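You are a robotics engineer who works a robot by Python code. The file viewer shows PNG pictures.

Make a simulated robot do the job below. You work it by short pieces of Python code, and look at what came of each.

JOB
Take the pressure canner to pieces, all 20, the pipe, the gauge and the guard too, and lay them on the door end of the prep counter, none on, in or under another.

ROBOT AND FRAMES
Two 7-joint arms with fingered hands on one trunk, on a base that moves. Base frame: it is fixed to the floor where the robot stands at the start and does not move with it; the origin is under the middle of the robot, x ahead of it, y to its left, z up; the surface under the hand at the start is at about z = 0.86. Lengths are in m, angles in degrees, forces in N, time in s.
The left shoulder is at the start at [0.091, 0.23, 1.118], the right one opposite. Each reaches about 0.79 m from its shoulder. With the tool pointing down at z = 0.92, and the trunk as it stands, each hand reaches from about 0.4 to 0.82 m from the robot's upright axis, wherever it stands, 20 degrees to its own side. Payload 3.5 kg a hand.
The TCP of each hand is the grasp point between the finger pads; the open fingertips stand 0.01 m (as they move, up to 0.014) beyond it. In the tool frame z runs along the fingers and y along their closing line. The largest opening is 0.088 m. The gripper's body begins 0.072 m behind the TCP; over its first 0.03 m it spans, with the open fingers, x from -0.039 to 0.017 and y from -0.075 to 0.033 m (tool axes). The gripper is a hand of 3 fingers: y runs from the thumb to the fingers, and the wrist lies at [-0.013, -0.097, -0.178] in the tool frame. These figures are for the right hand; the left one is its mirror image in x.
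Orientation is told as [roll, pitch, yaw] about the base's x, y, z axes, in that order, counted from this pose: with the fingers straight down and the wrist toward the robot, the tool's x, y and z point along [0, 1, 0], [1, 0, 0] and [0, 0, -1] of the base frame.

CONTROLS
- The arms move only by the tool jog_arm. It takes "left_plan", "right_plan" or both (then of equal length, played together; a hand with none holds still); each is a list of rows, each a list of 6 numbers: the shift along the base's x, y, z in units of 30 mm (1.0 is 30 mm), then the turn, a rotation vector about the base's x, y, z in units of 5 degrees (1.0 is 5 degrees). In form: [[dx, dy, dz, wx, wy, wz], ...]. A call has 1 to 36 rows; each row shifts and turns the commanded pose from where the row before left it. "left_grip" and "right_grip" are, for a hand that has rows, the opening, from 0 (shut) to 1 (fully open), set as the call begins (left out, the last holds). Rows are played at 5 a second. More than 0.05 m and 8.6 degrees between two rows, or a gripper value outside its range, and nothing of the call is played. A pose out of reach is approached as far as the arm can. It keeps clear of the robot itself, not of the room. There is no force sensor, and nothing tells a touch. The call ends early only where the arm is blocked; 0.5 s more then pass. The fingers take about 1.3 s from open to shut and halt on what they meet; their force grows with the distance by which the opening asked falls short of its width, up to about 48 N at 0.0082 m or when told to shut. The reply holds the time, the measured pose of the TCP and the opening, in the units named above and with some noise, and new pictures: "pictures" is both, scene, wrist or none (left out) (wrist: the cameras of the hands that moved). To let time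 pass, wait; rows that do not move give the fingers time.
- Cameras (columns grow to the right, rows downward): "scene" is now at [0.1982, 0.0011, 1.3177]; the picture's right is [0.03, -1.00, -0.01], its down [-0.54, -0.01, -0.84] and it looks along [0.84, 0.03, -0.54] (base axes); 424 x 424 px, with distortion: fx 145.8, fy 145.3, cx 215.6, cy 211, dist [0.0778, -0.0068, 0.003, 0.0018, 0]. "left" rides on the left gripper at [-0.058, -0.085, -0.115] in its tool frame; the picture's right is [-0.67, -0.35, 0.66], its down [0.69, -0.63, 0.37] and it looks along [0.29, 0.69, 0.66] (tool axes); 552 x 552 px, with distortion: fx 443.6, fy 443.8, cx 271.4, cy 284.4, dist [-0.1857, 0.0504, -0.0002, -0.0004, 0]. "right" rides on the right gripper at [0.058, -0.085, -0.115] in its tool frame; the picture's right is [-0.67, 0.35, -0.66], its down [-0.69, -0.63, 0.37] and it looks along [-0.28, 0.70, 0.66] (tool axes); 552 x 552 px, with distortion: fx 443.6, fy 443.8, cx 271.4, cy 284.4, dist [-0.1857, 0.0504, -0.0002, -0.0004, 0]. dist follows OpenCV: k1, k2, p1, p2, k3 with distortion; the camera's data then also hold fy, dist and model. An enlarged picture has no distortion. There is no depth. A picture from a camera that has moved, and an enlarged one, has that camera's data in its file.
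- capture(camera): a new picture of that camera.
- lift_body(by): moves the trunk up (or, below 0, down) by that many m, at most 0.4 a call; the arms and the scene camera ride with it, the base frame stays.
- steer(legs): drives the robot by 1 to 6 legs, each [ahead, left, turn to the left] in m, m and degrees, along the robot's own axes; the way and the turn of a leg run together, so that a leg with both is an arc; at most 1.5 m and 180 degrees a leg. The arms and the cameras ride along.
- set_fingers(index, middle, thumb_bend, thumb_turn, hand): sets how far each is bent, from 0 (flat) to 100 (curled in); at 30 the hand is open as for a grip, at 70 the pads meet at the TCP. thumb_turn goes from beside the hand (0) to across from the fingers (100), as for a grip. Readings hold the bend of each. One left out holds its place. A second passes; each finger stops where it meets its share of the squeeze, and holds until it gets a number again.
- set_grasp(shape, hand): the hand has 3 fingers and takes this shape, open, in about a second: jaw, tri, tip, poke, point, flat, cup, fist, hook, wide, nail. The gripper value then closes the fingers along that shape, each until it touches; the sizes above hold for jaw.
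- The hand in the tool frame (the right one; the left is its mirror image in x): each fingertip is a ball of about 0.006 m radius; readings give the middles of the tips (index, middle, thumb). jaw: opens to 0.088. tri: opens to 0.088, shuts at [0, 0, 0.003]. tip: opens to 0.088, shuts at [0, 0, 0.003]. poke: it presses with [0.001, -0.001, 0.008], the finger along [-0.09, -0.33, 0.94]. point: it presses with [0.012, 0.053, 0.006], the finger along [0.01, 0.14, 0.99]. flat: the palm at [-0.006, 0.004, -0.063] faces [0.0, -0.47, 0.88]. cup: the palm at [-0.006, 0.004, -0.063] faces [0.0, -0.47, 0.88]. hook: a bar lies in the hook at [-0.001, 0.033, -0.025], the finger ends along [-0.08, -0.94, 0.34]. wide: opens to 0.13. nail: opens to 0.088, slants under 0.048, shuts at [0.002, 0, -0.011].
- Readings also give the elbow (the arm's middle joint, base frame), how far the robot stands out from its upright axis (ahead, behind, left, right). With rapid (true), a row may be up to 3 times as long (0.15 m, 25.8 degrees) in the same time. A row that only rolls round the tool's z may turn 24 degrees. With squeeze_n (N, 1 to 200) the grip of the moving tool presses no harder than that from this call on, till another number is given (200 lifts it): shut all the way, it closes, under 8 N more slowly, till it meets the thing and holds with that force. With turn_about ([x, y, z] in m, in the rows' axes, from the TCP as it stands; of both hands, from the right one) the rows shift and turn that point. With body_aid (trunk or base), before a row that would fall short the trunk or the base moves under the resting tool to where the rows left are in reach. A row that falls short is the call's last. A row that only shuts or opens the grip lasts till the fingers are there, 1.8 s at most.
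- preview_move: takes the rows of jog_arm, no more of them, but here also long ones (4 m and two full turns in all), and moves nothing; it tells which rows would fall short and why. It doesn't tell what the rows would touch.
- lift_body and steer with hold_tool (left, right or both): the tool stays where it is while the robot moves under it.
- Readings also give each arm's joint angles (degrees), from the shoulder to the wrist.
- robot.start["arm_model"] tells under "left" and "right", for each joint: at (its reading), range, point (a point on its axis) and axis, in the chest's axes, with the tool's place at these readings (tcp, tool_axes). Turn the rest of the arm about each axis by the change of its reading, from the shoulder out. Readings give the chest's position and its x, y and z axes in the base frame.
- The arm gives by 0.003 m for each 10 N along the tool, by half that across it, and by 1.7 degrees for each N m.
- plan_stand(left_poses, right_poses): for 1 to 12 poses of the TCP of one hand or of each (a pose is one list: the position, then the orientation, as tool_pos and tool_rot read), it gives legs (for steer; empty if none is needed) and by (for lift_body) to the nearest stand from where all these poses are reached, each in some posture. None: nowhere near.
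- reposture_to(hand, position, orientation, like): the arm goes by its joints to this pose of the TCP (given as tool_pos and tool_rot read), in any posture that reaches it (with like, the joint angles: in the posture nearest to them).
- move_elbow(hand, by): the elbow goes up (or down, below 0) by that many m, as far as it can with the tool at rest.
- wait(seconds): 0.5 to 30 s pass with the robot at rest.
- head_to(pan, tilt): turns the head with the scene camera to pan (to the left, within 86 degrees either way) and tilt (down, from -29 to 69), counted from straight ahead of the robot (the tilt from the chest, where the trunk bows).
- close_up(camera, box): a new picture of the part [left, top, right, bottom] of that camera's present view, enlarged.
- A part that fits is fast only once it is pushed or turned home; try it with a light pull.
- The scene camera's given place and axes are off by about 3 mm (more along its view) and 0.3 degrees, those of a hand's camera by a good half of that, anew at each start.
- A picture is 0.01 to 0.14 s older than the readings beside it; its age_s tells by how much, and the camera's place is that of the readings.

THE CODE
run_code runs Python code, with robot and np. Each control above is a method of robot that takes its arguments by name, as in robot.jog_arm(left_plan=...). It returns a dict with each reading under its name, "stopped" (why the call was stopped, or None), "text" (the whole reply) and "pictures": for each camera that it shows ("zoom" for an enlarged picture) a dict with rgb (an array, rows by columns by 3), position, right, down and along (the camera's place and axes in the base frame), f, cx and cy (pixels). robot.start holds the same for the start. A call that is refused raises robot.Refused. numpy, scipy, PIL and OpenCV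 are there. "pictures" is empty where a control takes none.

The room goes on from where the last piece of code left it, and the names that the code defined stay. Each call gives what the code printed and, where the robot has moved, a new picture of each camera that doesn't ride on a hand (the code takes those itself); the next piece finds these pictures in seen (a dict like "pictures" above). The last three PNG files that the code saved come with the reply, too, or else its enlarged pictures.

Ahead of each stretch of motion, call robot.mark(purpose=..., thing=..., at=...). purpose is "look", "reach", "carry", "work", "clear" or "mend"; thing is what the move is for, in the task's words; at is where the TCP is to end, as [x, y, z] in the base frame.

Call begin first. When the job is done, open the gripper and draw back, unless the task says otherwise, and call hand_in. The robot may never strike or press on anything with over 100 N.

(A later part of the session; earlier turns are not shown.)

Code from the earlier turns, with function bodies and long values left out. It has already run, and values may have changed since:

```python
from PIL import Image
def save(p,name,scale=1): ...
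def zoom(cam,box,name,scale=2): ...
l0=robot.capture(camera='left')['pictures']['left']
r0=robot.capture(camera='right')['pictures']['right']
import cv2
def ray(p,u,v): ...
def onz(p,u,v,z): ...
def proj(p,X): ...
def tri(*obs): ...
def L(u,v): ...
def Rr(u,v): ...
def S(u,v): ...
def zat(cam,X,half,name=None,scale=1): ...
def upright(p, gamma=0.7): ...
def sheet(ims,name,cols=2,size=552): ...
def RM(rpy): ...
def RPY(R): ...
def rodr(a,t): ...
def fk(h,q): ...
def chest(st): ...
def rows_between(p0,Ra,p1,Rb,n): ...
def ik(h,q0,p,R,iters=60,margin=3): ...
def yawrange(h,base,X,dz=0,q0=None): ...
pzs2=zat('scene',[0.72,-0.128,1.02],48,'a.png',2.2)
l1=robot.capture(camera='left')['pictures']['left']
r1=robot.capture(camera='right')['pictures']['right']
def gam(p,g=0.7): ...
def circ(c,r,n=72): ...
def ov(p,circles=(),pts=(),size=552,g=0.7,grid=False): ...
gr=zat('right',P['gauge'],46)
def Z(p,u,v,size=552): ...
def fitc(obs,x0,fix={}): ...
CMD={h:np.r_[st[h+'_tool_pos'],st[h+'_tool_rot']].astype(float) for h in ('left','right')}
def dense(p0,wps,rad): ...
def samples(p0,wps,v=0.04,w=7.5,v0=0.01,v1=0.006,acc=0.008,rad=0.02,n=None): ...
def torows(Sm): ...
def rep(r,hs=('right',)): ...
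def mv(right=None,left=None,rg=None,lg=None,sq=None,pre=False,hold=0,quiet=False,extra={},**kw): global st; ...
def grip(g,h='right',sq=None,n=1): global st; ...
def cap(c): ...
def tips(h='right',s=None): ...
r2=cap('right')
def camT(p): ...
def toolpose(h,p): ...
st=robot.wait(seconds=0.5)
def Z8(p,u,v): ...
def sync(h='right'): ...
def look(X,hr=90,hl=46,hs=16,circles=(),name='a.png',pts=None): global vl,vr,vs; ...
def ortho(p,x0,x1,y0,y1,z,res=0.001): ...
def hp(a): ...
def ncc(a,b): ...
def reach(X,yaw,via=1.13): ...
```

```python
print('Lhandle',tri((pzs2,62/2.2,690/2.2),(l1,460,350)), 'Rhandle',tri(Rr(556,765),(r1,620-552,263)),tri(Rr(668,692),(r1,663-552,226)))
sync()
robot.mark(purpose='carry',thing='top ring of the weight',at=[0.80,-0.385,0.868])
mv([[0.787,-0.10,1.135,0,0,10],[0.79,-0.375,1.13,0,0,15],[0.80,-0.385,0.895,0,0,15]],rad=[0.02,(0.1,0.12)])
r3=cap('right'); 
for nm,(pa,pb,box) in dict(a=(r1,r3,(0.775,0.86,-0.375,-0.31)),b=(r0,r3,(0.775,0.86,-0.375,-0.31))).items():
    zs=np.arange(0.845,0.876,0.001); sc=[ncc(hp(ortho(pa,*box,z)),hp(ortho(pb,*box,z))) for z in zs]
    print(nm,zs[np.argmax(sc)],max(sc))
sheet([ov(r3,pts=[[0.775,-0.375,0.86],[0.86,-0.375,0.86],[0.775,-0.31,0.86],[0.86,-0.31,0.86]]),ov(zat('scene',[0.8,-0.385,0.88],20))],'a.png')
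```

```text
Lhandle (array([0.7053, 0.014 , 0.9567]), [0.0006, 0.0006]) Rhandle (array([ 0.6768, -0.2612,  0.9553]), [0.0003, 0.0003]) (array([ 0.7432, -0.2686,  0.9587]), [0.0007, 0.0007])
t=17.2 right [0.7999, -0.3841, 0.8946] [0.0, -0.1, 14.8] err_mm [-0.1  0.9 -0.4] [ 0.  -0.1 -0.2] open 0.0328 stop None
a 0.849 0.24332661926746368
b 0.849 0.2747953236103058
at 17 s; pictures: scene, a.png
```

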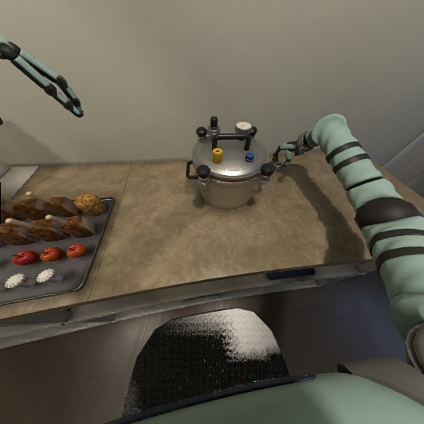

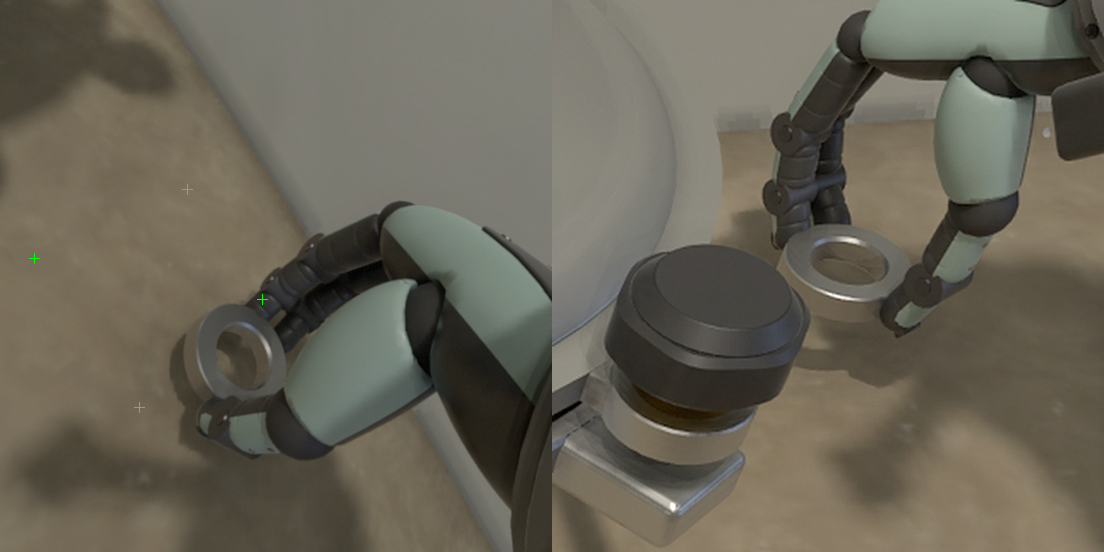

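```python
def zscan(pa,pb,box,zs=np.arange(0.84,0.876,0.0005)):
    sc=[ncc(hp(ortho(pa,*box,z))[8:-8,8:-8],hp(ortho(pb,*box,z))[8:-8,8:-8]) for z in zs]; return round(zs[np.argmax(sc)],4),round(max(sc),2)
box=(0.785,0.875,-0.35,-0.27)
sz=zat('scene',[0.8,-0.32,0.86],30)
for pa in (r0,r1): print(zscan(pa,r3,box),zscan(pa,r3,(0.81,0.88,-0.35,-0.30)))
print(zscan(r0,r1,(0.55,0.66,-0.46,-0.34)),zscan(r0,r1,(0.7,0.82,-0.46,-0.34)))
lz=cap('left'); print('left', zscan(l1,lz,(0.68,0.76,0.06,0.14)), zscan(l0,lz,(0.55,0.64,0.0,0.12)))
vr=zat('right',[0.80,-0.385,0.89],80)
sheet([Image.fromarray(ortho(p,*box,0.85)) for p in (r0,r1,r3)]+[ov(vr)],'a.png')
print(st['right_fingertips'],st['right_bend'])
```

```text
(np.float64(0.854), 0.77) (np.float64(0.8615), 0.79)
(np.float64(0.8595), 0.53) (np.float64(0.8605), 0.95)
(np.float64(0.851), 0.79) (np.float64(0.85), 0.88)
left (np.float64(0.863), 0.87) (np.float64(0.863), 0.61)
[[0.0061, 0.0226, 0.0032], [-0.0091, 0.0211, 0.0024], [0.0003, -0.0229, 0.0029]] [54.0, 57.0, 55.0, 100.0]
at 17 s; pictures: a.png
```

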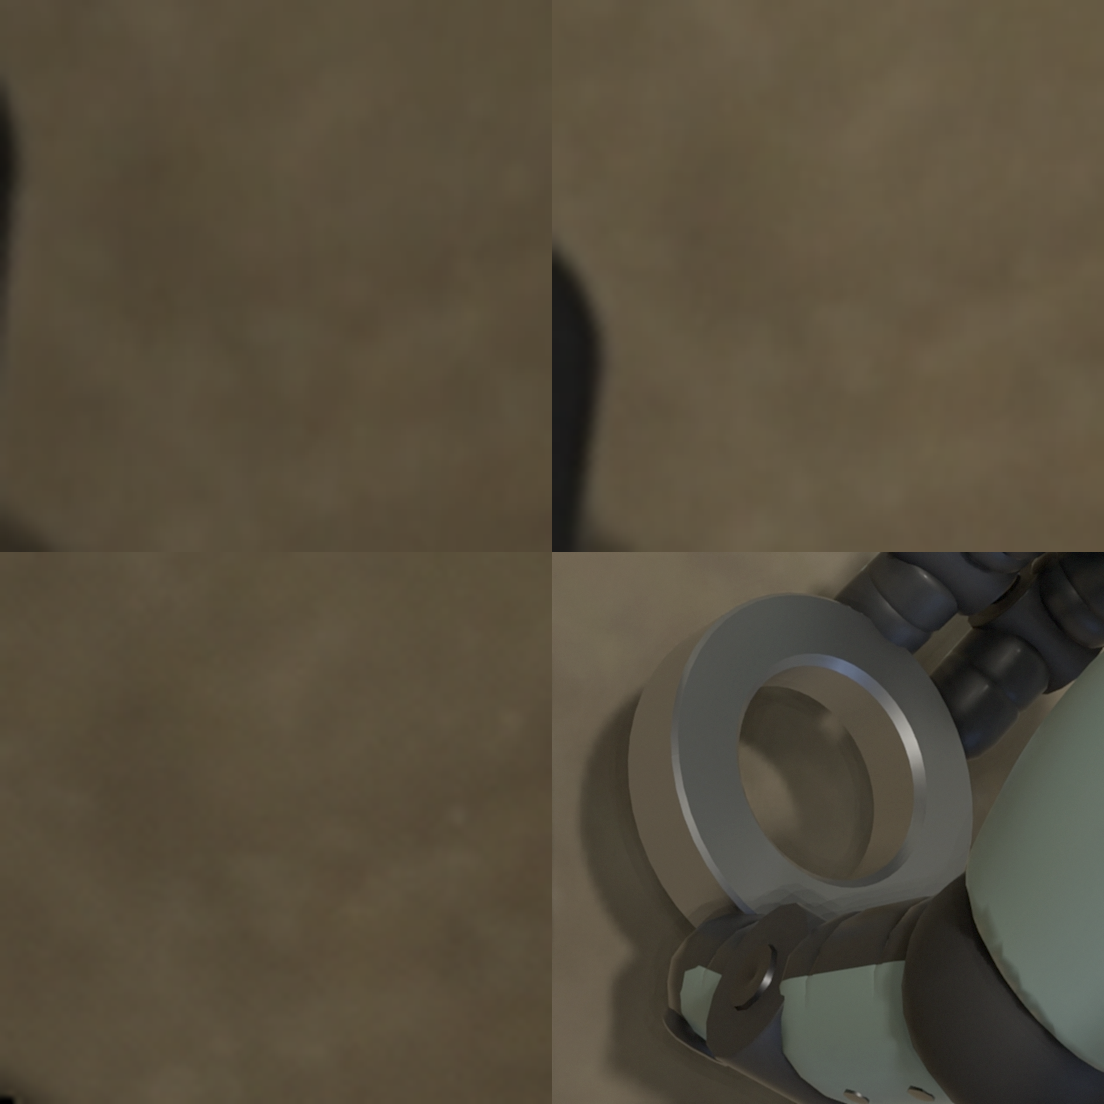

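```python
o=[Z(vr,*a) for a in [(674,760),(685,665),(735,610),(790,595),(850,608),(935,690),(965,770),(972,835),(700,850),(745,905)]]
x,e=fitc(o,[0.8,-0.385,0.895,0.02],{3:0.02}); print(x,e, RM(st['right_tool_rot']).T@(x[:3]-np.array(st['right_tool_pos'])))
ZC=0.8605
def pos(h='right'): return np.array(st[h+'_tool_pos'])
def setdown(z,g,h='right',v=0.012):
    c=CMD[h].copy(); c[2]+=z-pos(h)[2]
    mv(**{h:[c]},v=v,v1=0.003)
    grip(g,h,n=2)
setdown(ZC+0.0097,0.62)
robot.mark(purpose='reach',thing='second ring of the weight',at=[0.7875,-0.0862,1.072])
mv([[0.80,-0.385,1.125,0,0,13],[0.7875,-0.0862,1.135,0,0,10],[0.7875,-0.0862,1.072,0,0,10]],rad=[(0.12,0.08),(0.05,0.03)])
look([0.787,-0.087,1.067],hr=110,pts=tips())
```

```text
[ 0.8051 -0.3811  0.889   0.02  ] 0.0006 [0.0016 0.0058 0.0056]
t=18.2 right [0.7997, -0.3836, 0.8703] [-0.1, -0.1, 14.8] err_mm [-0.3  1.4 -0.3] [-0.1 -0.1 -0.2] open 0.033 stop None
t=19.9 right [0.7994, -0.3833, 0.8699] [-0.2, -0.1, 14.7] err_mm [-0.6  1.7 -0.7] [-0.2 -0.1 -0.3] open 0.0549 stop None
t=24.7 right [0.7884, -0.0853, 1.0724] [-0.1, 0.0, 10.3] err_mm [0.9 0.9 0.4] [-0.1  0.   0.3] open 0.0543 stop None
at 25 s; pictures: scene, a.png
```

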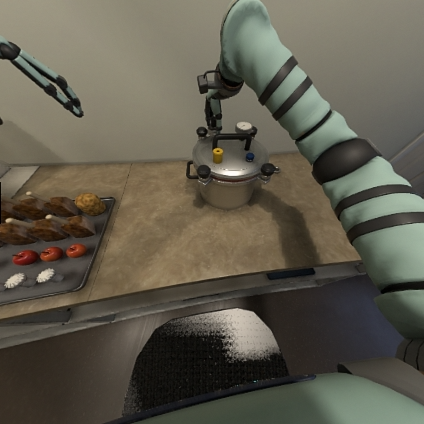

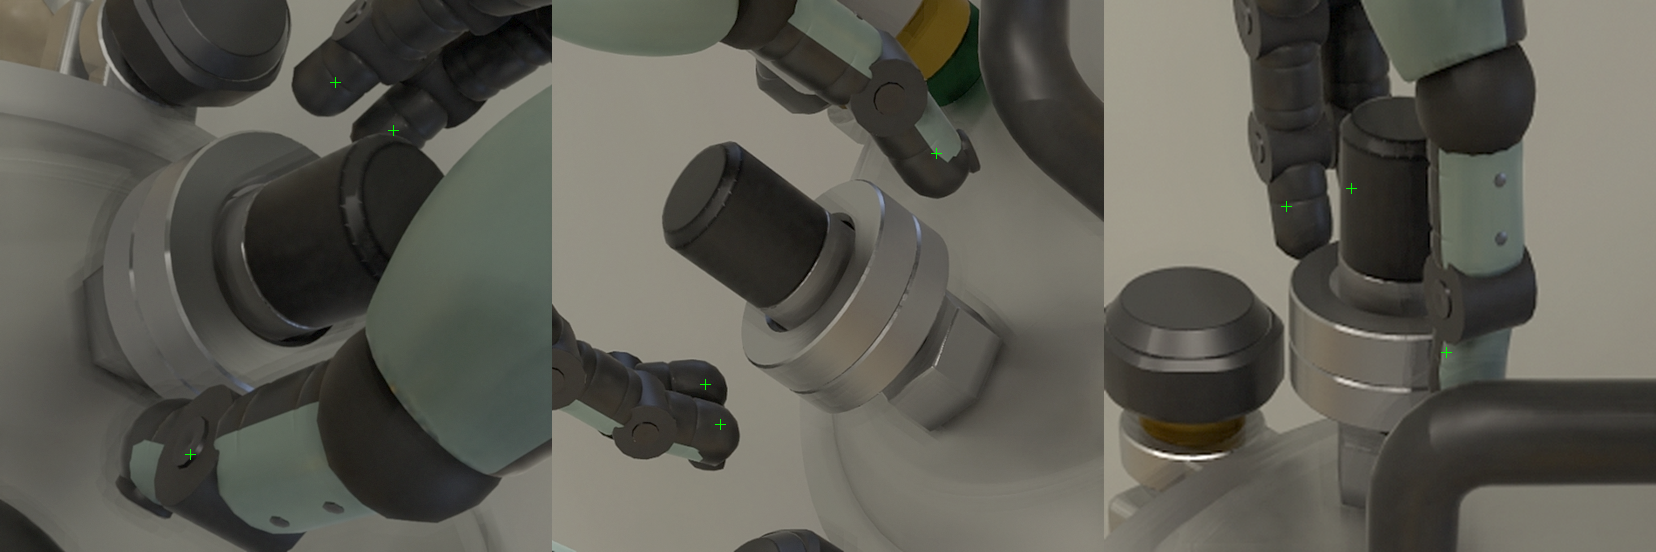

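```python
sync()
mv([[0.7875,-0.0858,1.0727,0,0,10]],rg=0.3,sq=8,n=4)
print(st['right_bend'],st['right_fingertips'])
robot.mark(purpose='carry',thing='second ring of the weight',at=[0.80,-0.455,0.87])
mv([[0.7875,-0.0862,1.114,0,0,10]],v=0.012,v0=0.004)
look([0.787,-0.087,1.09],hr=130,hl=55,hs=18)
```

```text
t=26.2 right [0.7866, -0.0863, 1.0716] [-0.1, 0.0, 10.3] err_mm [-0.9 -0.5 -1.1] [-0.1  0.   0.3] open 0.0343 stop None
[55.0, 56.0, 54.0, 100.0] [[0.005, 0.0239, 0.0035], [-0.0088, 0.0223, 0.0026], [-0.0004, -0.0243, 0.0018]]
t=27.4 right [0.7857, -0.0876, 1.1141] [-0.1, 0.1, 10.3] err_mm [-1.8 -1.4  0.1] [-0.1  0.1  0.3] open 0.0343 stop None
at 27 s; pictures: scene, a.png
```

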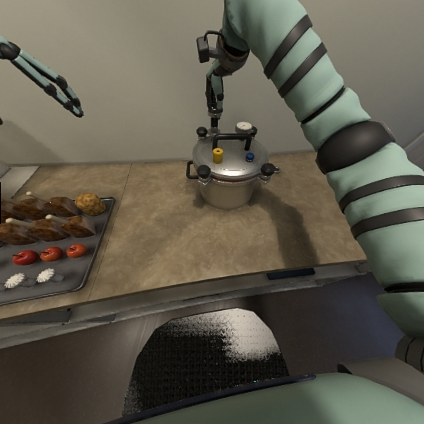

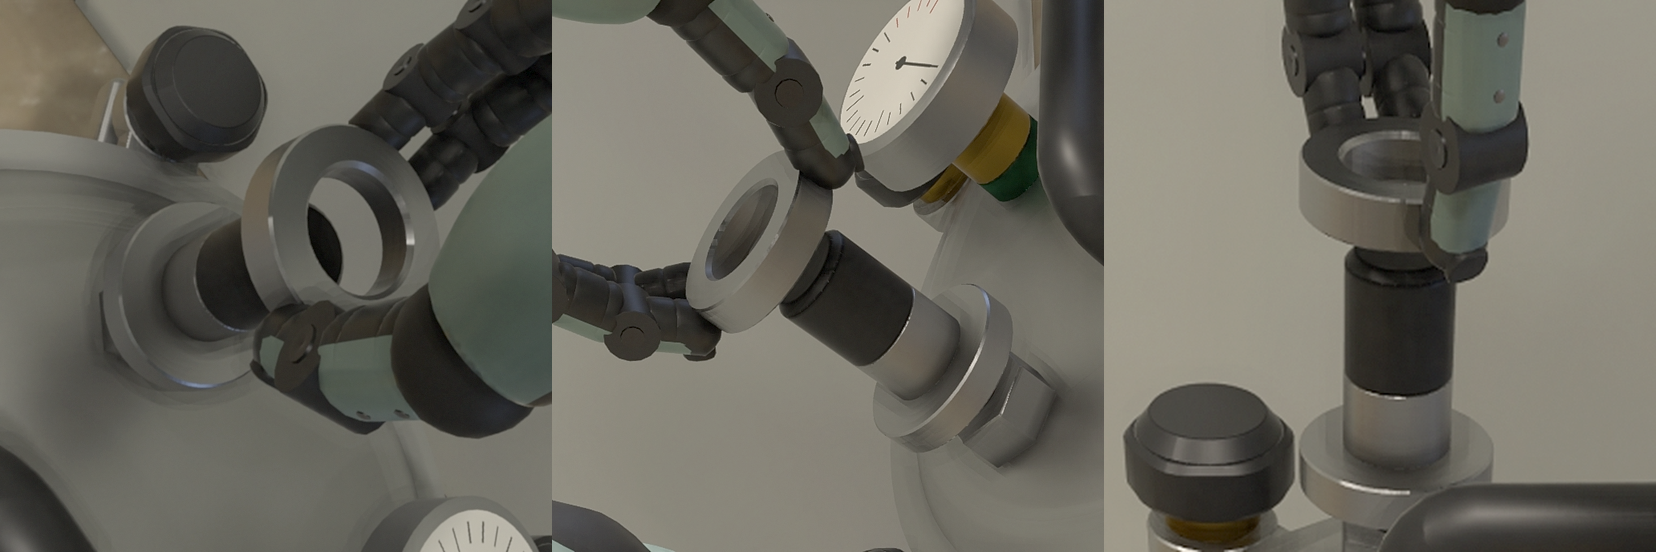

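```python
def carry(xy,yaw,z,zt=1.135,zs=0.012,**kw):
    sync(); c=CMD['right']
    zt=max(zt,c[2])
    d=np.array(xy)-c[:2]; L_=np.linalg.norm(d)
    w=[]
    if zt-c[2]>0.004: w.append([c[0],c[1],zt,0,0,c[5]])
    w+=[[xy[0],xy[1],zt-0.01,0,0,yaw],[xy[0],xy[1],z+zs,0,0,yaw]]
    rad=([(0.02,0.04)] if len(w)==3 else [])+[(min(0.1,0.35*L_),0.12)]
    mv(w,rad=rad,v1=0.01,**kw)
def goto(X,yaw,g=None,zt=1.135,hov=0.03,**kw):
    c=CMD['right']; L_=np.linalg.norm(np.array(X[:2])-c[:2])
    mv([[c[0],c[1],zt-0.01,0,0,c[5]+0.15*(yaw-c[5])],[X[0],X[1],zt,0,0,yaw],[X[0],X[1],X[2],0,0,yaw]],rad=[(0.12,min(0.08,0.3*L_)),(0.05,hov)],rg=g,**kw)
carry([0.795,-0.457],-8,ZC+0.0097)
setdown(ZC+0.0099,0.62)
vr=cap('right')
robot.mark(purpose='reach',thing='weight',at=[0.7875,-0.0862,1.086])
goto([0.7875,-0.0862,1.086],10,g=0.5)
v0=vr
look([0.787,-0.087,1.075],hr=110,pts=tips())
sheet([ov(v0),ov(zat('scene',[0.8,-0.42,0.86],20))],'b.png')
```

```text
t=32.0 right [0.7948, -0.456, 0.8811] [-0.2, 0.0, -8.0] err_mm [-0.2  1.  -1.1] [-0.2  0.   0. ] open 0.0272 stop None
t=32.6 right [0.7948, -0.4563, 0.8701] [-0.1, 0.0, -8.0] err_mm [-0.2  0.7 -1.4] [-0.1  0.   0. ] open 0.0272 stop None
t=33.8 right [0.7948, -0.4562, 0.8703] [-0.2, 0.0, -8.0] err_mm [-0.2  0.8 -1.2] [-0.2  0.   0. ] open 0.0534 stop None
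t=38.8 right [0.7882, -0.0857, 1.0838] [0.1, -0.2, 10.0] err_mm [ 0.7  0.5 -2.2] [ 0.1 -0.2  0. ] open 0.0445 stop None
at 39 s; pictures: scene, a.png, b.png
```

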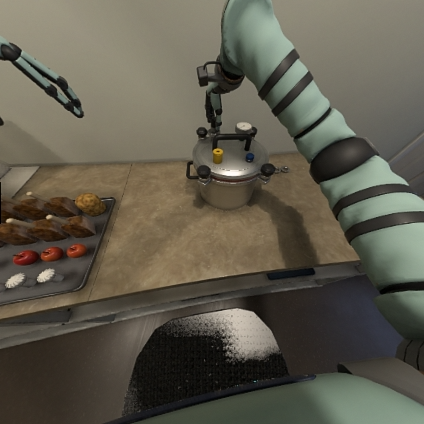

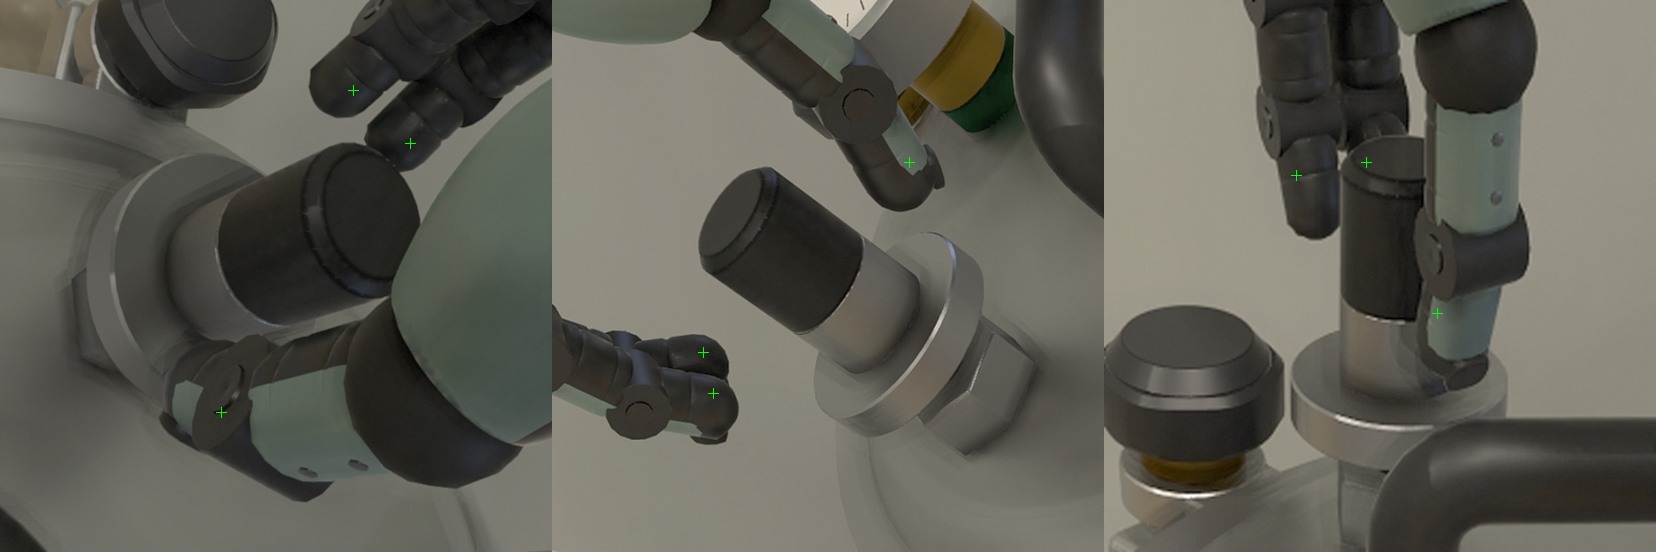

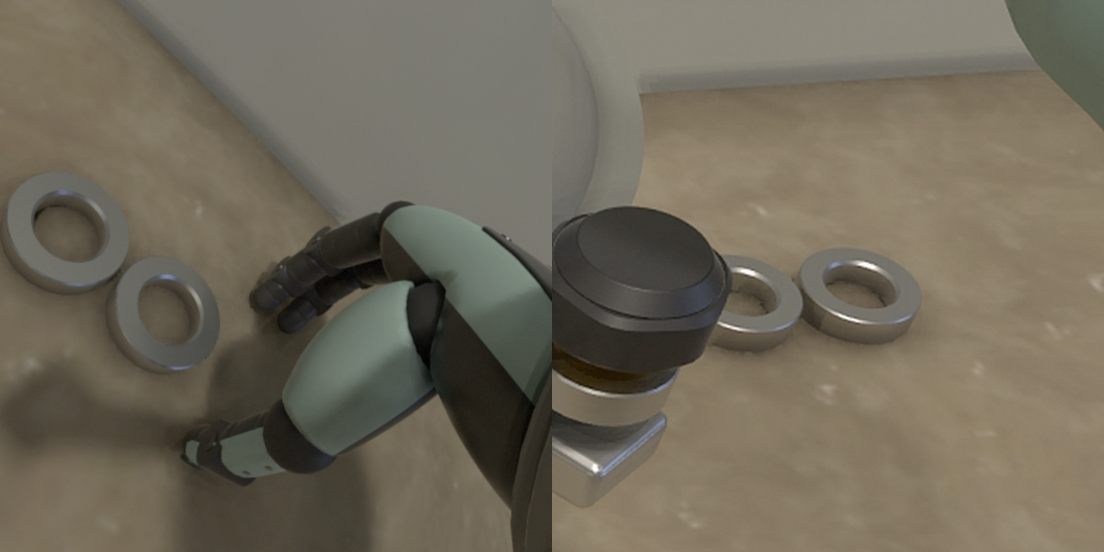

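```python
a,e1=fitc([(v0,*u) for u in [(8,225),(25,185),(55,173),(100,187),(128,235),(120,265),(85,283),(40,272)]],[0.8,-0.385,0.869,0.02],{2:0.869})
b,e2=fitc([(v0,*u) for u in [(115,305),(130,268),(160,257),(200,277),(220,320),(205,357),(175,366),(135,347)]],[0.8,-0.425,0.869,0.02],{2:0.869})
print(a,e1,b,e2,np.linalg.norm(a[:2]-b[:2]))
sync()
mv([[0.7878,-0.0860,1.085,0,0,10]],rg=0.1,sq=15,n=4)
print(st['right_bend'],st['right_fingertips'])
robot.mark(purpose='carry',thing='weight',at=[0.785,-0.515,0.893])
mv([[0.7878,-0.0860,1.127,0,0,10]],v=0.012,v0=0.004)
print(st['right_bend'],st['right_fingertips'])
look([0.787,-0.087,1.085],hr=150,hl=65,hs=20)
```

```text
[ 0.7985 -0.3822  0.869   0.0186] 0.0004 [ 0.7957 -0.4222  0.869   0.0188] 0.0005 0.040097880243224866
t=40.7 right [0.787, -0.0858, 1.0845] [0.0, -0.1, 10.0] err_mm [-0.8  0.2 -0.5] [ 0.  -0.1  0. ] open 0.0169 stop None
[67.0, 67.0, 60.0, 100.0] [[0.0055, 0.0107, 0.0026], [-0.0097, 0.0107, 0.0016], [0.0007, -0.0162, 0.0023]]
t=42.1 right [0.7886, -0.086, 1.1273] [0.0, -0.1, 10.0] err_mm [0.8 0.  0.3] [ 0.  -0.1  0. ] open 0.0156 stop None
[66.0, 67.0, 60.0, 100.0] [[0.0055, 0.0107, 0.0026], [-0.0079, 0.0112, 0.0017], [0.0007, -0.0162, 0.0023]]
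at 42 s; pictures: scene, a.png
```

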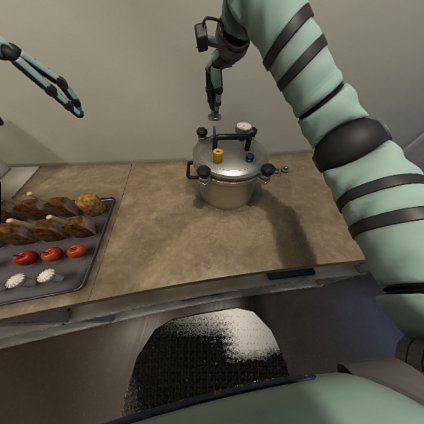

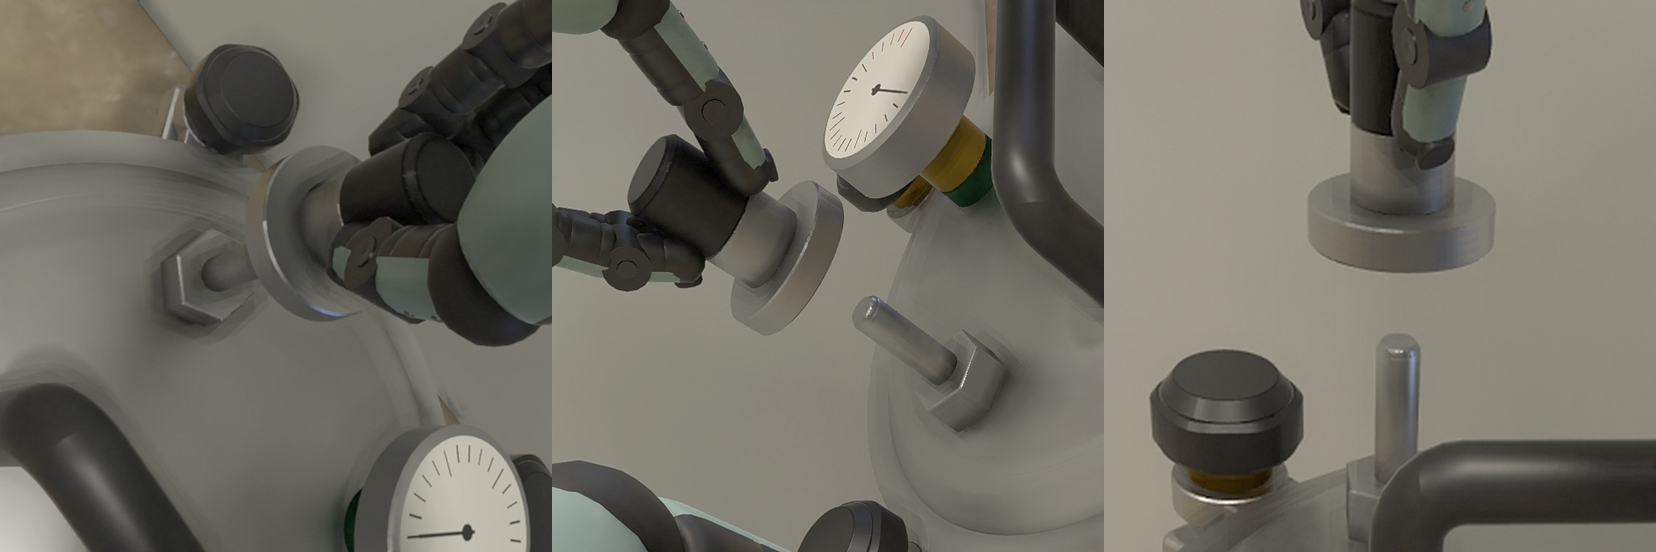

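```python
pipeR,pipeL,pipeS=vr,vl,vs
pipeR=zat('right',[0.787,-0.087,1.045],60); pipeL=zat('left',[0.787,-0.087,1.05],46)
carry([0.785,-0.505],-20,ZC+0.031,zt=1.14)
print(st['right_bend'],st['right_fingertips'])
r4=cap('right'); vr=zat('right',[0.785,-0.505,0.88],110); vs=zat('scene',[0.785,-0.48,0.88],18)
for box in [(0.825,0.875,-0.46,-0.39),(0.82,0.87,-0.49,-0.43),(0.72,0.77,-0.46,-0.40)]:
    print(zscan(v0,r4,box),zscan(r1,r4,box))
sheet([ov(r4),ov(vr),ov(vs),ov(pipeR),ov(pipeL)],'a.png',3)
```

```text
t=47.0 right [0.7837, -0.5056, 0.9041] [-0.1, -0.3, -20.0] err_mm [-1.3 -0.6  0.6] [-0.1 -0.3  0. ] open 0.0146 stop None
[66.0, 67.0, 60.0, 100.0] [[0.0055, 0.0107, 0.0026], [-0.009, 0.0095, 0.0023], [0.0007, -0.0162, 0.0023]]
(np.float64(0.855), 0.16) (np.float64(0.8585), 0.28)
(np.float64(0.843), -0.01) (np.float64(0.8605), 0.93)
(np.float64(0.858), 0.06) (np.float64(0.875), 0.39)
at 47 s; pictures: scene, a.png
```

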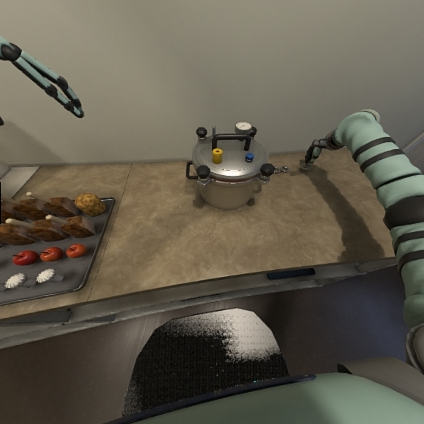

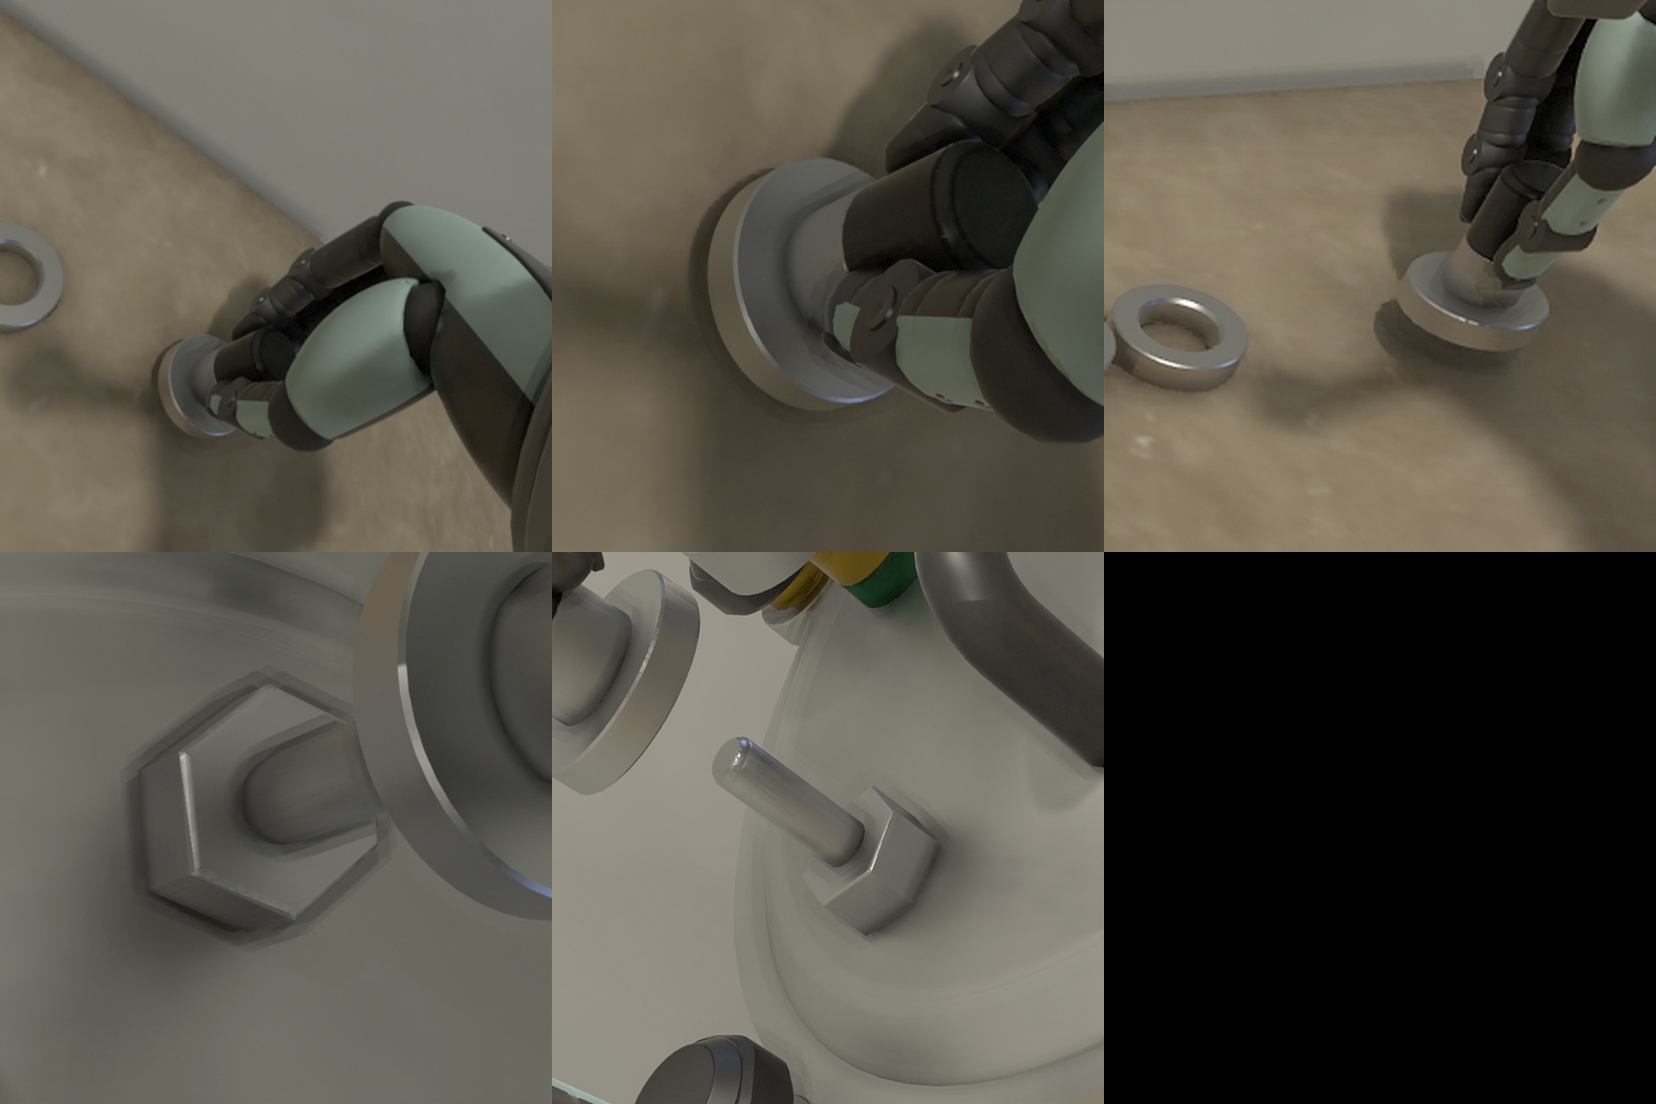

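```python
setdown(ZC+0.0300,0.45)
wv=zat('right',[0.785,-0.505,0.875],110)
print('gauge',tri(Z(gr,880,790),(r2,323,542.5)), tri(Z(gr,880,790),Rr(691,273),(r2,323,542.5)))
hx=[(183,753),(196,872),(293,915),(378,838),(270,688)]
for z in (1.040,1.044,1.048):
    H=np.array([onz(*Z(pipeR,*a),z) for a in hx]); c=(H[0]+H[3])/2; print(z,c,(H[2]+H[4])/2,np.linalg.norm(H-c,axis=1),np.degrees(np.arctan2(H[:,1]-c[1],H[:,0]-c[0])))
print('hex bottom',[fitc([Z(pipeR,*a)],[c[0],c[1],1.035,0.014],{0:0.7868,1:-0.0872,3:0.0138})[0] for a in [(140,775),(152,890),(245,930)]])
def yr(X,ys=range(-120,181,10)):
    # yaw range for a turn about X, checked by preview
    c=CMD['right']; y0=0; out=[]
    for sg in (-1,1):
        Sm=np.array([c,[c[0],c[1],1.13,0,0,c[5]],[X[0],X[1],1.13,0,0,0],list(X)+[0,0,0]]+[list(X)+[0,0,sg*10*k] for k in range(1,17)])
        t=robot.preview_move(right_plan=torows(Sm))['text']
        import re
        m=re.search(r'short: row (\d+)',t); out.append((sg*10*(int(m.group(1))-4), t[t.find('(')+1:t.find('(')+45]) if m else sg*160)
    return out
for k,X in dict(gauge=[0.775,-0.178,1.071],pipe=[0.7875,-0.087,1.042],kFL=[0.83,-0.053,1.043],kFR=[0.808,-0.226,1.043],kNL=[0.628,-0.027,1.043],kNR=[0.604,-0.199,1.043],guard=[0.672,-0.074,1.055]).items(): print(k,yr(X))
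sheet([ov(wv)],'a.png',1)
```

```text
t=47.6 right [0.7833, -0.505, 0.8903] [0.0, -0.2, -20.0] err_mm [-1.7  0.   0.4] [ 0.  -0.2  0. ] open 0.0146 stop None
t=49.2 right [0.782, -0.5033, 0.8904] [-0.1, -0.3, -20.0] err_mm [-3.   1.7  0.5] [-0.1 -0.3  0. ] open 0.0389 stop None
gauge (array([ 0.7775, -0.1796,  1.0731]), [0.0004, 0.0004]) (array([ 0.7772, -0.1792,  1.0731]), [0.0009, 0.0008, 0.0001])
1.04 [ 0.7904 -0.0861  1.04  ] [ 0.79   -0.0861  1.04  ] [0.0128 0.0129 0.0129 0.0128 0.0124] [ 114.4968  174.5462 -128.3979  -65.5032   53.9491]
1.044 [ 0.7885 -0.0852  1.044 ] [ 0.7881 -0.0853  1.044 ] [0.0125 0.0126 0.0127 0.0125 0.0122] [ 114.4968  174.5462 -128.3979  -65.5032   53.9491]
1.048 [ 0.7866 -0.0844  1.048 ] [ 0.7863 -0.0844  1.048 ] [0.0123 0.0124 0.0124 0.0123 0.0119] [ 114.4968  174.5462 -128.3979  -65.5032   53.9491]
hex bottom [array([ 0.7868, -0.0872,  1.033 ,  0.0138]), array([ 0.7868, -0.0872,  1.0382,  0.0138]), array([ 0.7868, -0.0872,  1.0494,  0.0138])]
gauge [(-100, 'row 14: joint 7 at its end (1 is at the shou'), (90, 'row 13: the arm is stretched; short by 0.002')]
pipe [(-80, 'row 12: the arm is stretched; short by 0.003'), (90, 'row 13: the arm is stretched; short by 0.002')]
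kFL [(-50, 'row 9: the arm is stretched; short by 0.003 '), (60, 'row 10: the arm is stretched; short by 0.002')]
kFR [(-90, 'row 13: the arm is stretched; short by 0.001'), (70, 'row 11: the arm is stretched; short by 0.002')]
kNL [(-80, 'row 12: joint 5, 7 at its end (1 is at the s'), (130, 'row 17: joint 5 at its end (1 is at the shou')]
kNR [(-100, 'row 14: joint 3, 5, 7 at its end (1 is at th'), (100, 'row 14: joint 5 at its end (1 is at the shou')]
guard [(-80, 'row 12: joint 5, 7 at its end (1 is at the s'), (120, 'row 16: joint 5 at its end (1 is at the shou')]
at 49 s; pictures: scene, a.png
```

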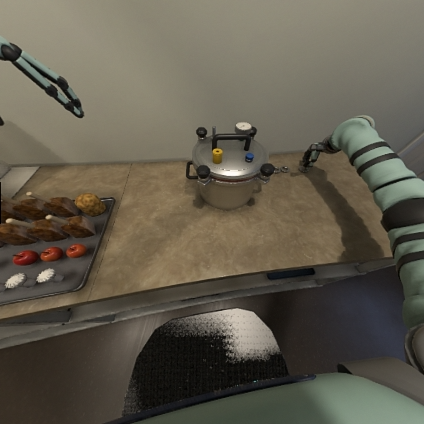

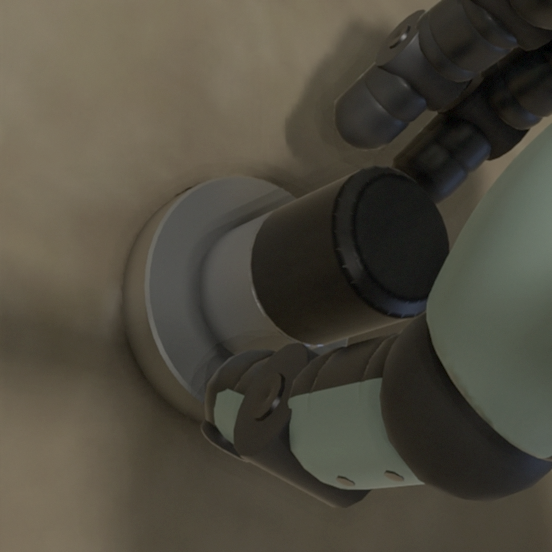

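```python
G=[0.7775,-0.1794]
robot.mark(purpose='reach',thing='gauge',at=G+[1.071])
sync()
c=CMD['right']
mv([[c[0],c[1],0.95,0,0,-20],[c[0],c[1]+0.02,1.12,0,0,-35],G+[1.125,0,0,-75],G+[1.071,0,0,-75]],rad=[0.02,(0.12,0.08),(0.05,0.03)],rg=0.82)
look(G+[1.068],hr=150,hl=50,hs=18,pts=tips(),circles=[(G+[1.0735],0.0245)])
```

```text
t=53.2 right [0.7812, -0.177, 1.0718] [-0.2, -0.1, -75.0] err_mm [3.7 2.4 0.8] [-0.2 -0.1  0. ] open 0.0723 stop None
at 53 s; pictures: scene, a.png
```

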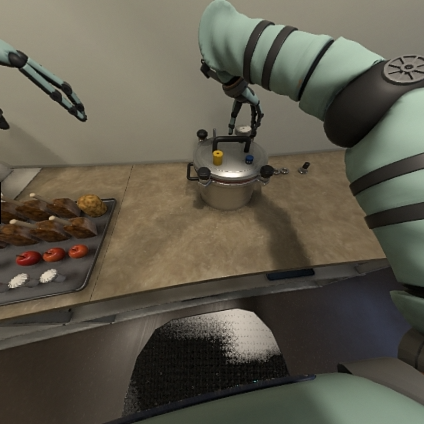

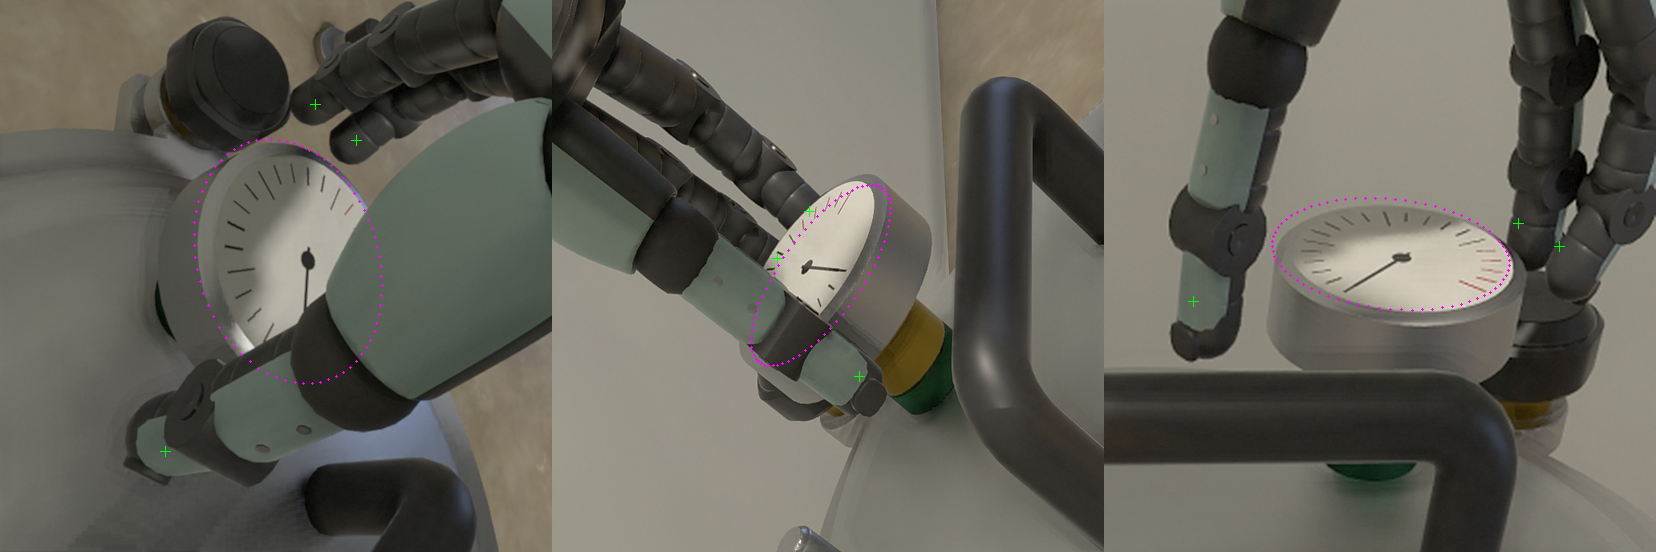

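```python
def mountnow(h='right'):
    p=cap(h); cp_,cR_=camT(p); Rt=RM(st[h+'_tool_rot']); return Rt.T@(cp_-pos(h))
print(mountnow(), st['right_fingertips'])
g1=zat('right',G+[1.0735],60)
print(tri(Z(vr,307,260),(r2,323,542.5)),tri(Z(vr,307,260),Z(gr,880,790)),tri(Z(vr,307,260),Z(gr,880,790),(r2,323,542.5)))
print('scene/left',tri(Z(vs,1401,257),Z(vl,807,267)),tri(Z(vr,307,260),Z(vl,807,267)),tri(Z(vr,307,260),Z(vs,1401,257)))
print([onz(*Z(vr,307,260),z) for z in (1.073,1.076,1.079)])
# fingertip balls seen in the right camera -> tool frame
for nm,uv,i in (('index',(311,105),0),('middle',(351,143),1)):
    o,d=ray(*Z(vr,*uv)); T_=tips()[i]; X=o+d*((T_-o)@d); print(nm,(X-T_)*1000, RM(st['right_tool_rot']).T@(X-T_)*1000)
for nm,p,uv,i in (('thumb scene',vs,(1208,332),2),('middle scene',vs,(1570,274),1),('thumb left',vl,(858,385),2)):
    o,d=ray(*Z(p,*uv)); T_=tips()[i]; X=o+d*((T_-o)@d); print(nm,(X-T_)*1000)
```

```text
[ 0.0576 -0.0841 -0.1138] [[0.0057, 0.0415, 0.0035], [-0.0081, 0.0424, 0.0028], [0.0003, -0.0427, 0.002]]
(array([ 0.776 , -0.1781,  1.0754]), [0.0007, 0.0007]) (array([ 0.7758, -0.18  ,  1.0748]), [0.0004, 0.0004]) (array([ 0.7763, -0.1795,  1.0743]), [0.0008, 0.0007, 0.0011])
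scene/left (array([ 0.7789, -0.1827,  1.0738]), [0.0018, 0.0018]) (array([ 0.7768, -0.1767,  1.0781]), [0.0001, 0.0001]) (array([ 0.7751, -0.1809,  1.0735]), [0.0001, 0.0001])
[array([ 0.775 , -0.1812,  1.073 ]), array([ 0.776 , -0.1785,  1.076 ]), array([ 0.7771, -0.1758,  1.079 ])]
index [ 0.5035  0.5425 -0.6949] [ 0.6292 -0.3949  0.692 ]
middle [ 0.1092  0.9204 -1.1157] [ 0.3476 -0.8627  1.113 ]
thumb scene [-3.2554 -2.8219 -4.6515]
middle scene [-3.2179 -2.3199 -4.2394]
thumb left [ 1.3732  0.9748 -0.6569]
at 53 s; pictures: 325_zoom.png
```

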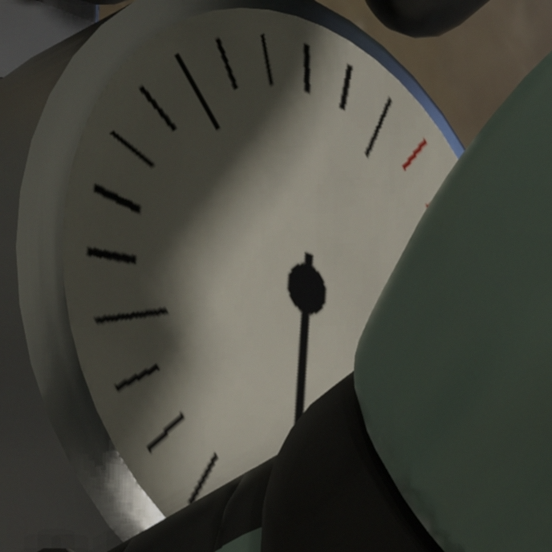

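```python
G=[0.7762,-0.1796]
sync()
mv([[0.7767,-0.1794,1.0705,0,0,-75]],rg=0.4,sq=25,n=4)
print(st['right_bend'],st['right_fingertips'])
def turn(dyaw,dz=0,w=14,g=None,h='right',quiet=False,**kw):
    global st
    n=max(1,int(np.ceil(abs(dyaw)/w))+1); k=np.ones(n); k[0]=k[-1]=0.5 if n>2 else 1; k/=k.sum()
    rows=[[0,0,float(dz*x/0.03),0,0,float(dyaw*x/5)] for x in k]
    pv=robot.preview_move(**{h+'_plan':rows})['text']
    if 'would fall short' in pv: raise RuntimeError(pv)
    a={h+'_plan':rows}; 
    if g is not None: a[h+'_grip']=float(g)
    st=robot.jog_arm(**a,**kw); CMD[h][2]+=dz; CMD[h][5]+=dyaw
    if not quiet or st['stopped']: rep(st,[h]); print('  ',st[h+'_fingertips'])
    if st['stopped']: raise RuntimeError(st['text'])
robot.mark(purpose='work',thing='gauge',at=G+[1.072])
turn(60,dz=0.0005,w=8)
look(G+[1.06],hr=150,hl=50,hs=18)
```

```text
t=54.5 right [0.7772, -0.1777, 1.0695] [-0.1, 0.0, -74.9] err_mm [ 0.5  1.7 -1. ] [-0.1  0.   0.1] open 0.0404 stop None
[51.0, 51.0, 52.0, 99.0] [[0.0052, 0.0277, 0.0033], [-0.0106, 0.0265, 0.0029], [0.002, -0.0288, 0.0036]]
t=56.8 right [0.7753, -0.1758, 1.072] [-0.2, -0.1, -15.0] err_mm [-1.4  3.6  1. ] [-0.2 -0.1  0. ] open 0.0389 stop None
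   [[0.0055, 0.0269, 0.0022], [-0.0077, 0.0282, 0.0022], [0.0006, -0.0298, 0.0029]]
at 57 s; pictures: scene, a.png
```

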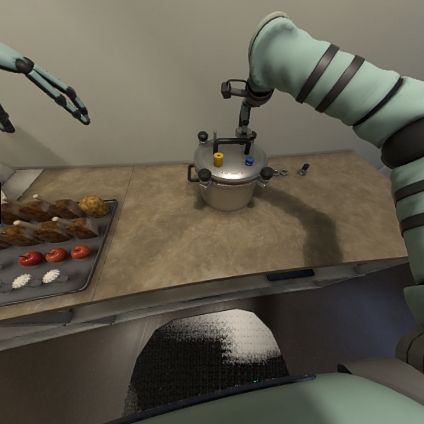

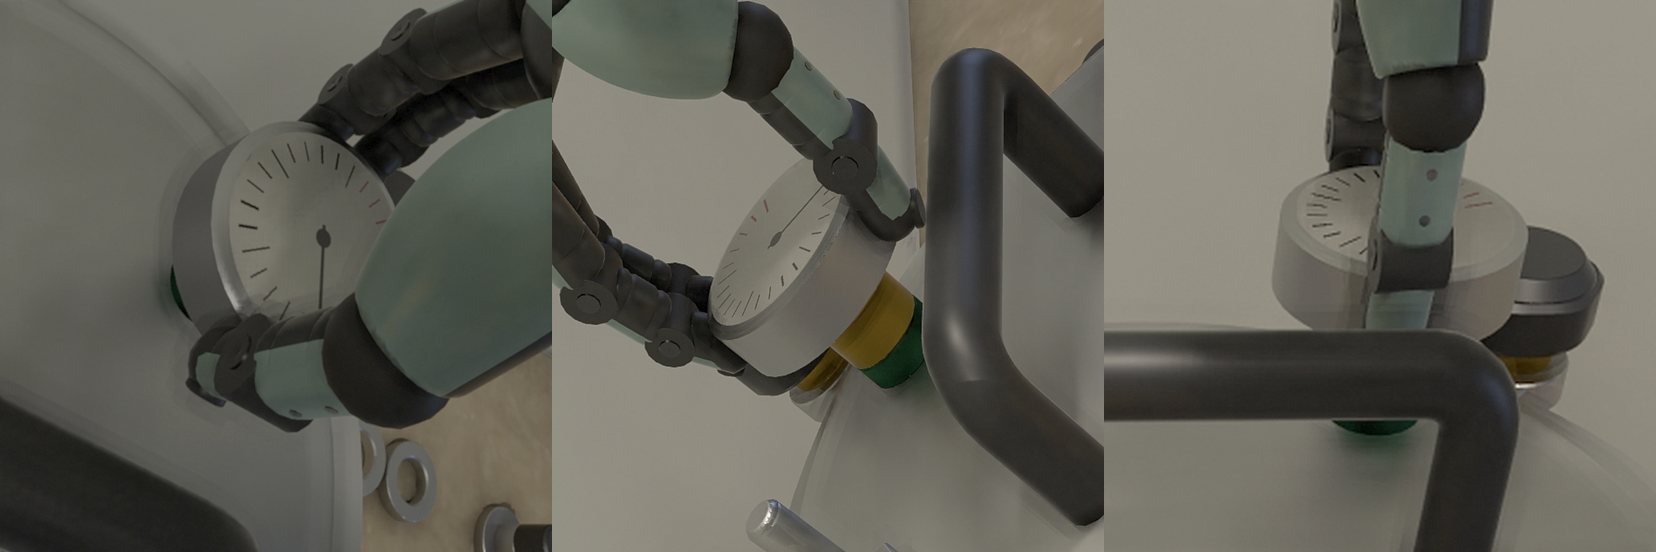

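```python
def turn(dyaw,dz=0,to=None,w=14,g=None,h='right',quiet=False,**kw):
    global st
    n=max(1,int(np.ceil(abs(dyaw)/w))+1); k=np.ones(n); k[0]=k[-1]=0.5 if n>2 else 1; k/=k.sum()
    d=np.zeros(2) if to is None else np.array(to[:2])-pos(h)[:2]
    rows=[[float(d[0]*x/0.03),float(d[1]*x/0.03),float(dz*x/0.03),0,0,float(dyaw*x/5)] for x in k]
    pv=robot.preview_move(**{h+'_plan':rows})['text']
    if 'would fall short' in pv: raise RuntimeError(pv)
    a={h+'_plan':rows}
    if g is not None: a[h+'_grip']=float(g)
    st=robot.jog_arm(**a,**kw); CMD[h][2]+=dz; CMD[h][5]+=dyaw
    if to is not None: CMD[h][:2]=to[:2]
    if not quiet or st['stopped']: rep(st,[h]); print('  ',st[h+'_fingertips'])
    if st['stopped']: raise RuntimeError(st['text'])
print(tri(Z(vr,323,237),Z(gr,880,790)), [onz(*Z(vr,323,237),z) for z in (1.075,1.077)])
gA=vl
turn(95,dz=0.001,to=G,w=8)
look(G+[1.06],hr=150,hl=50,hs=18)
```

```text
(array([ 0.7782, -0.1796,  1.0729]), [0.0001, 0.0001]) [array([ 0.7768, -0.1779,  1.075 ]), array([ 0.7756, -0.1765,  1.077 ])]
t=59.8 right [0.7751, -0.1815, 1.0728] [0.0, -0.4, 79.9] err_mm [-1.1 -1.9  0.8] [ 0.  -0.4 -0.1] open 0.0392 stop None
   [[0.0066, 0.0292, 0.0035], [-0.0092, 0.0301, 0.0029], [0.0014, -0.0277, 0.0034]]
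at 60 s; pictures: scene, a.png
```

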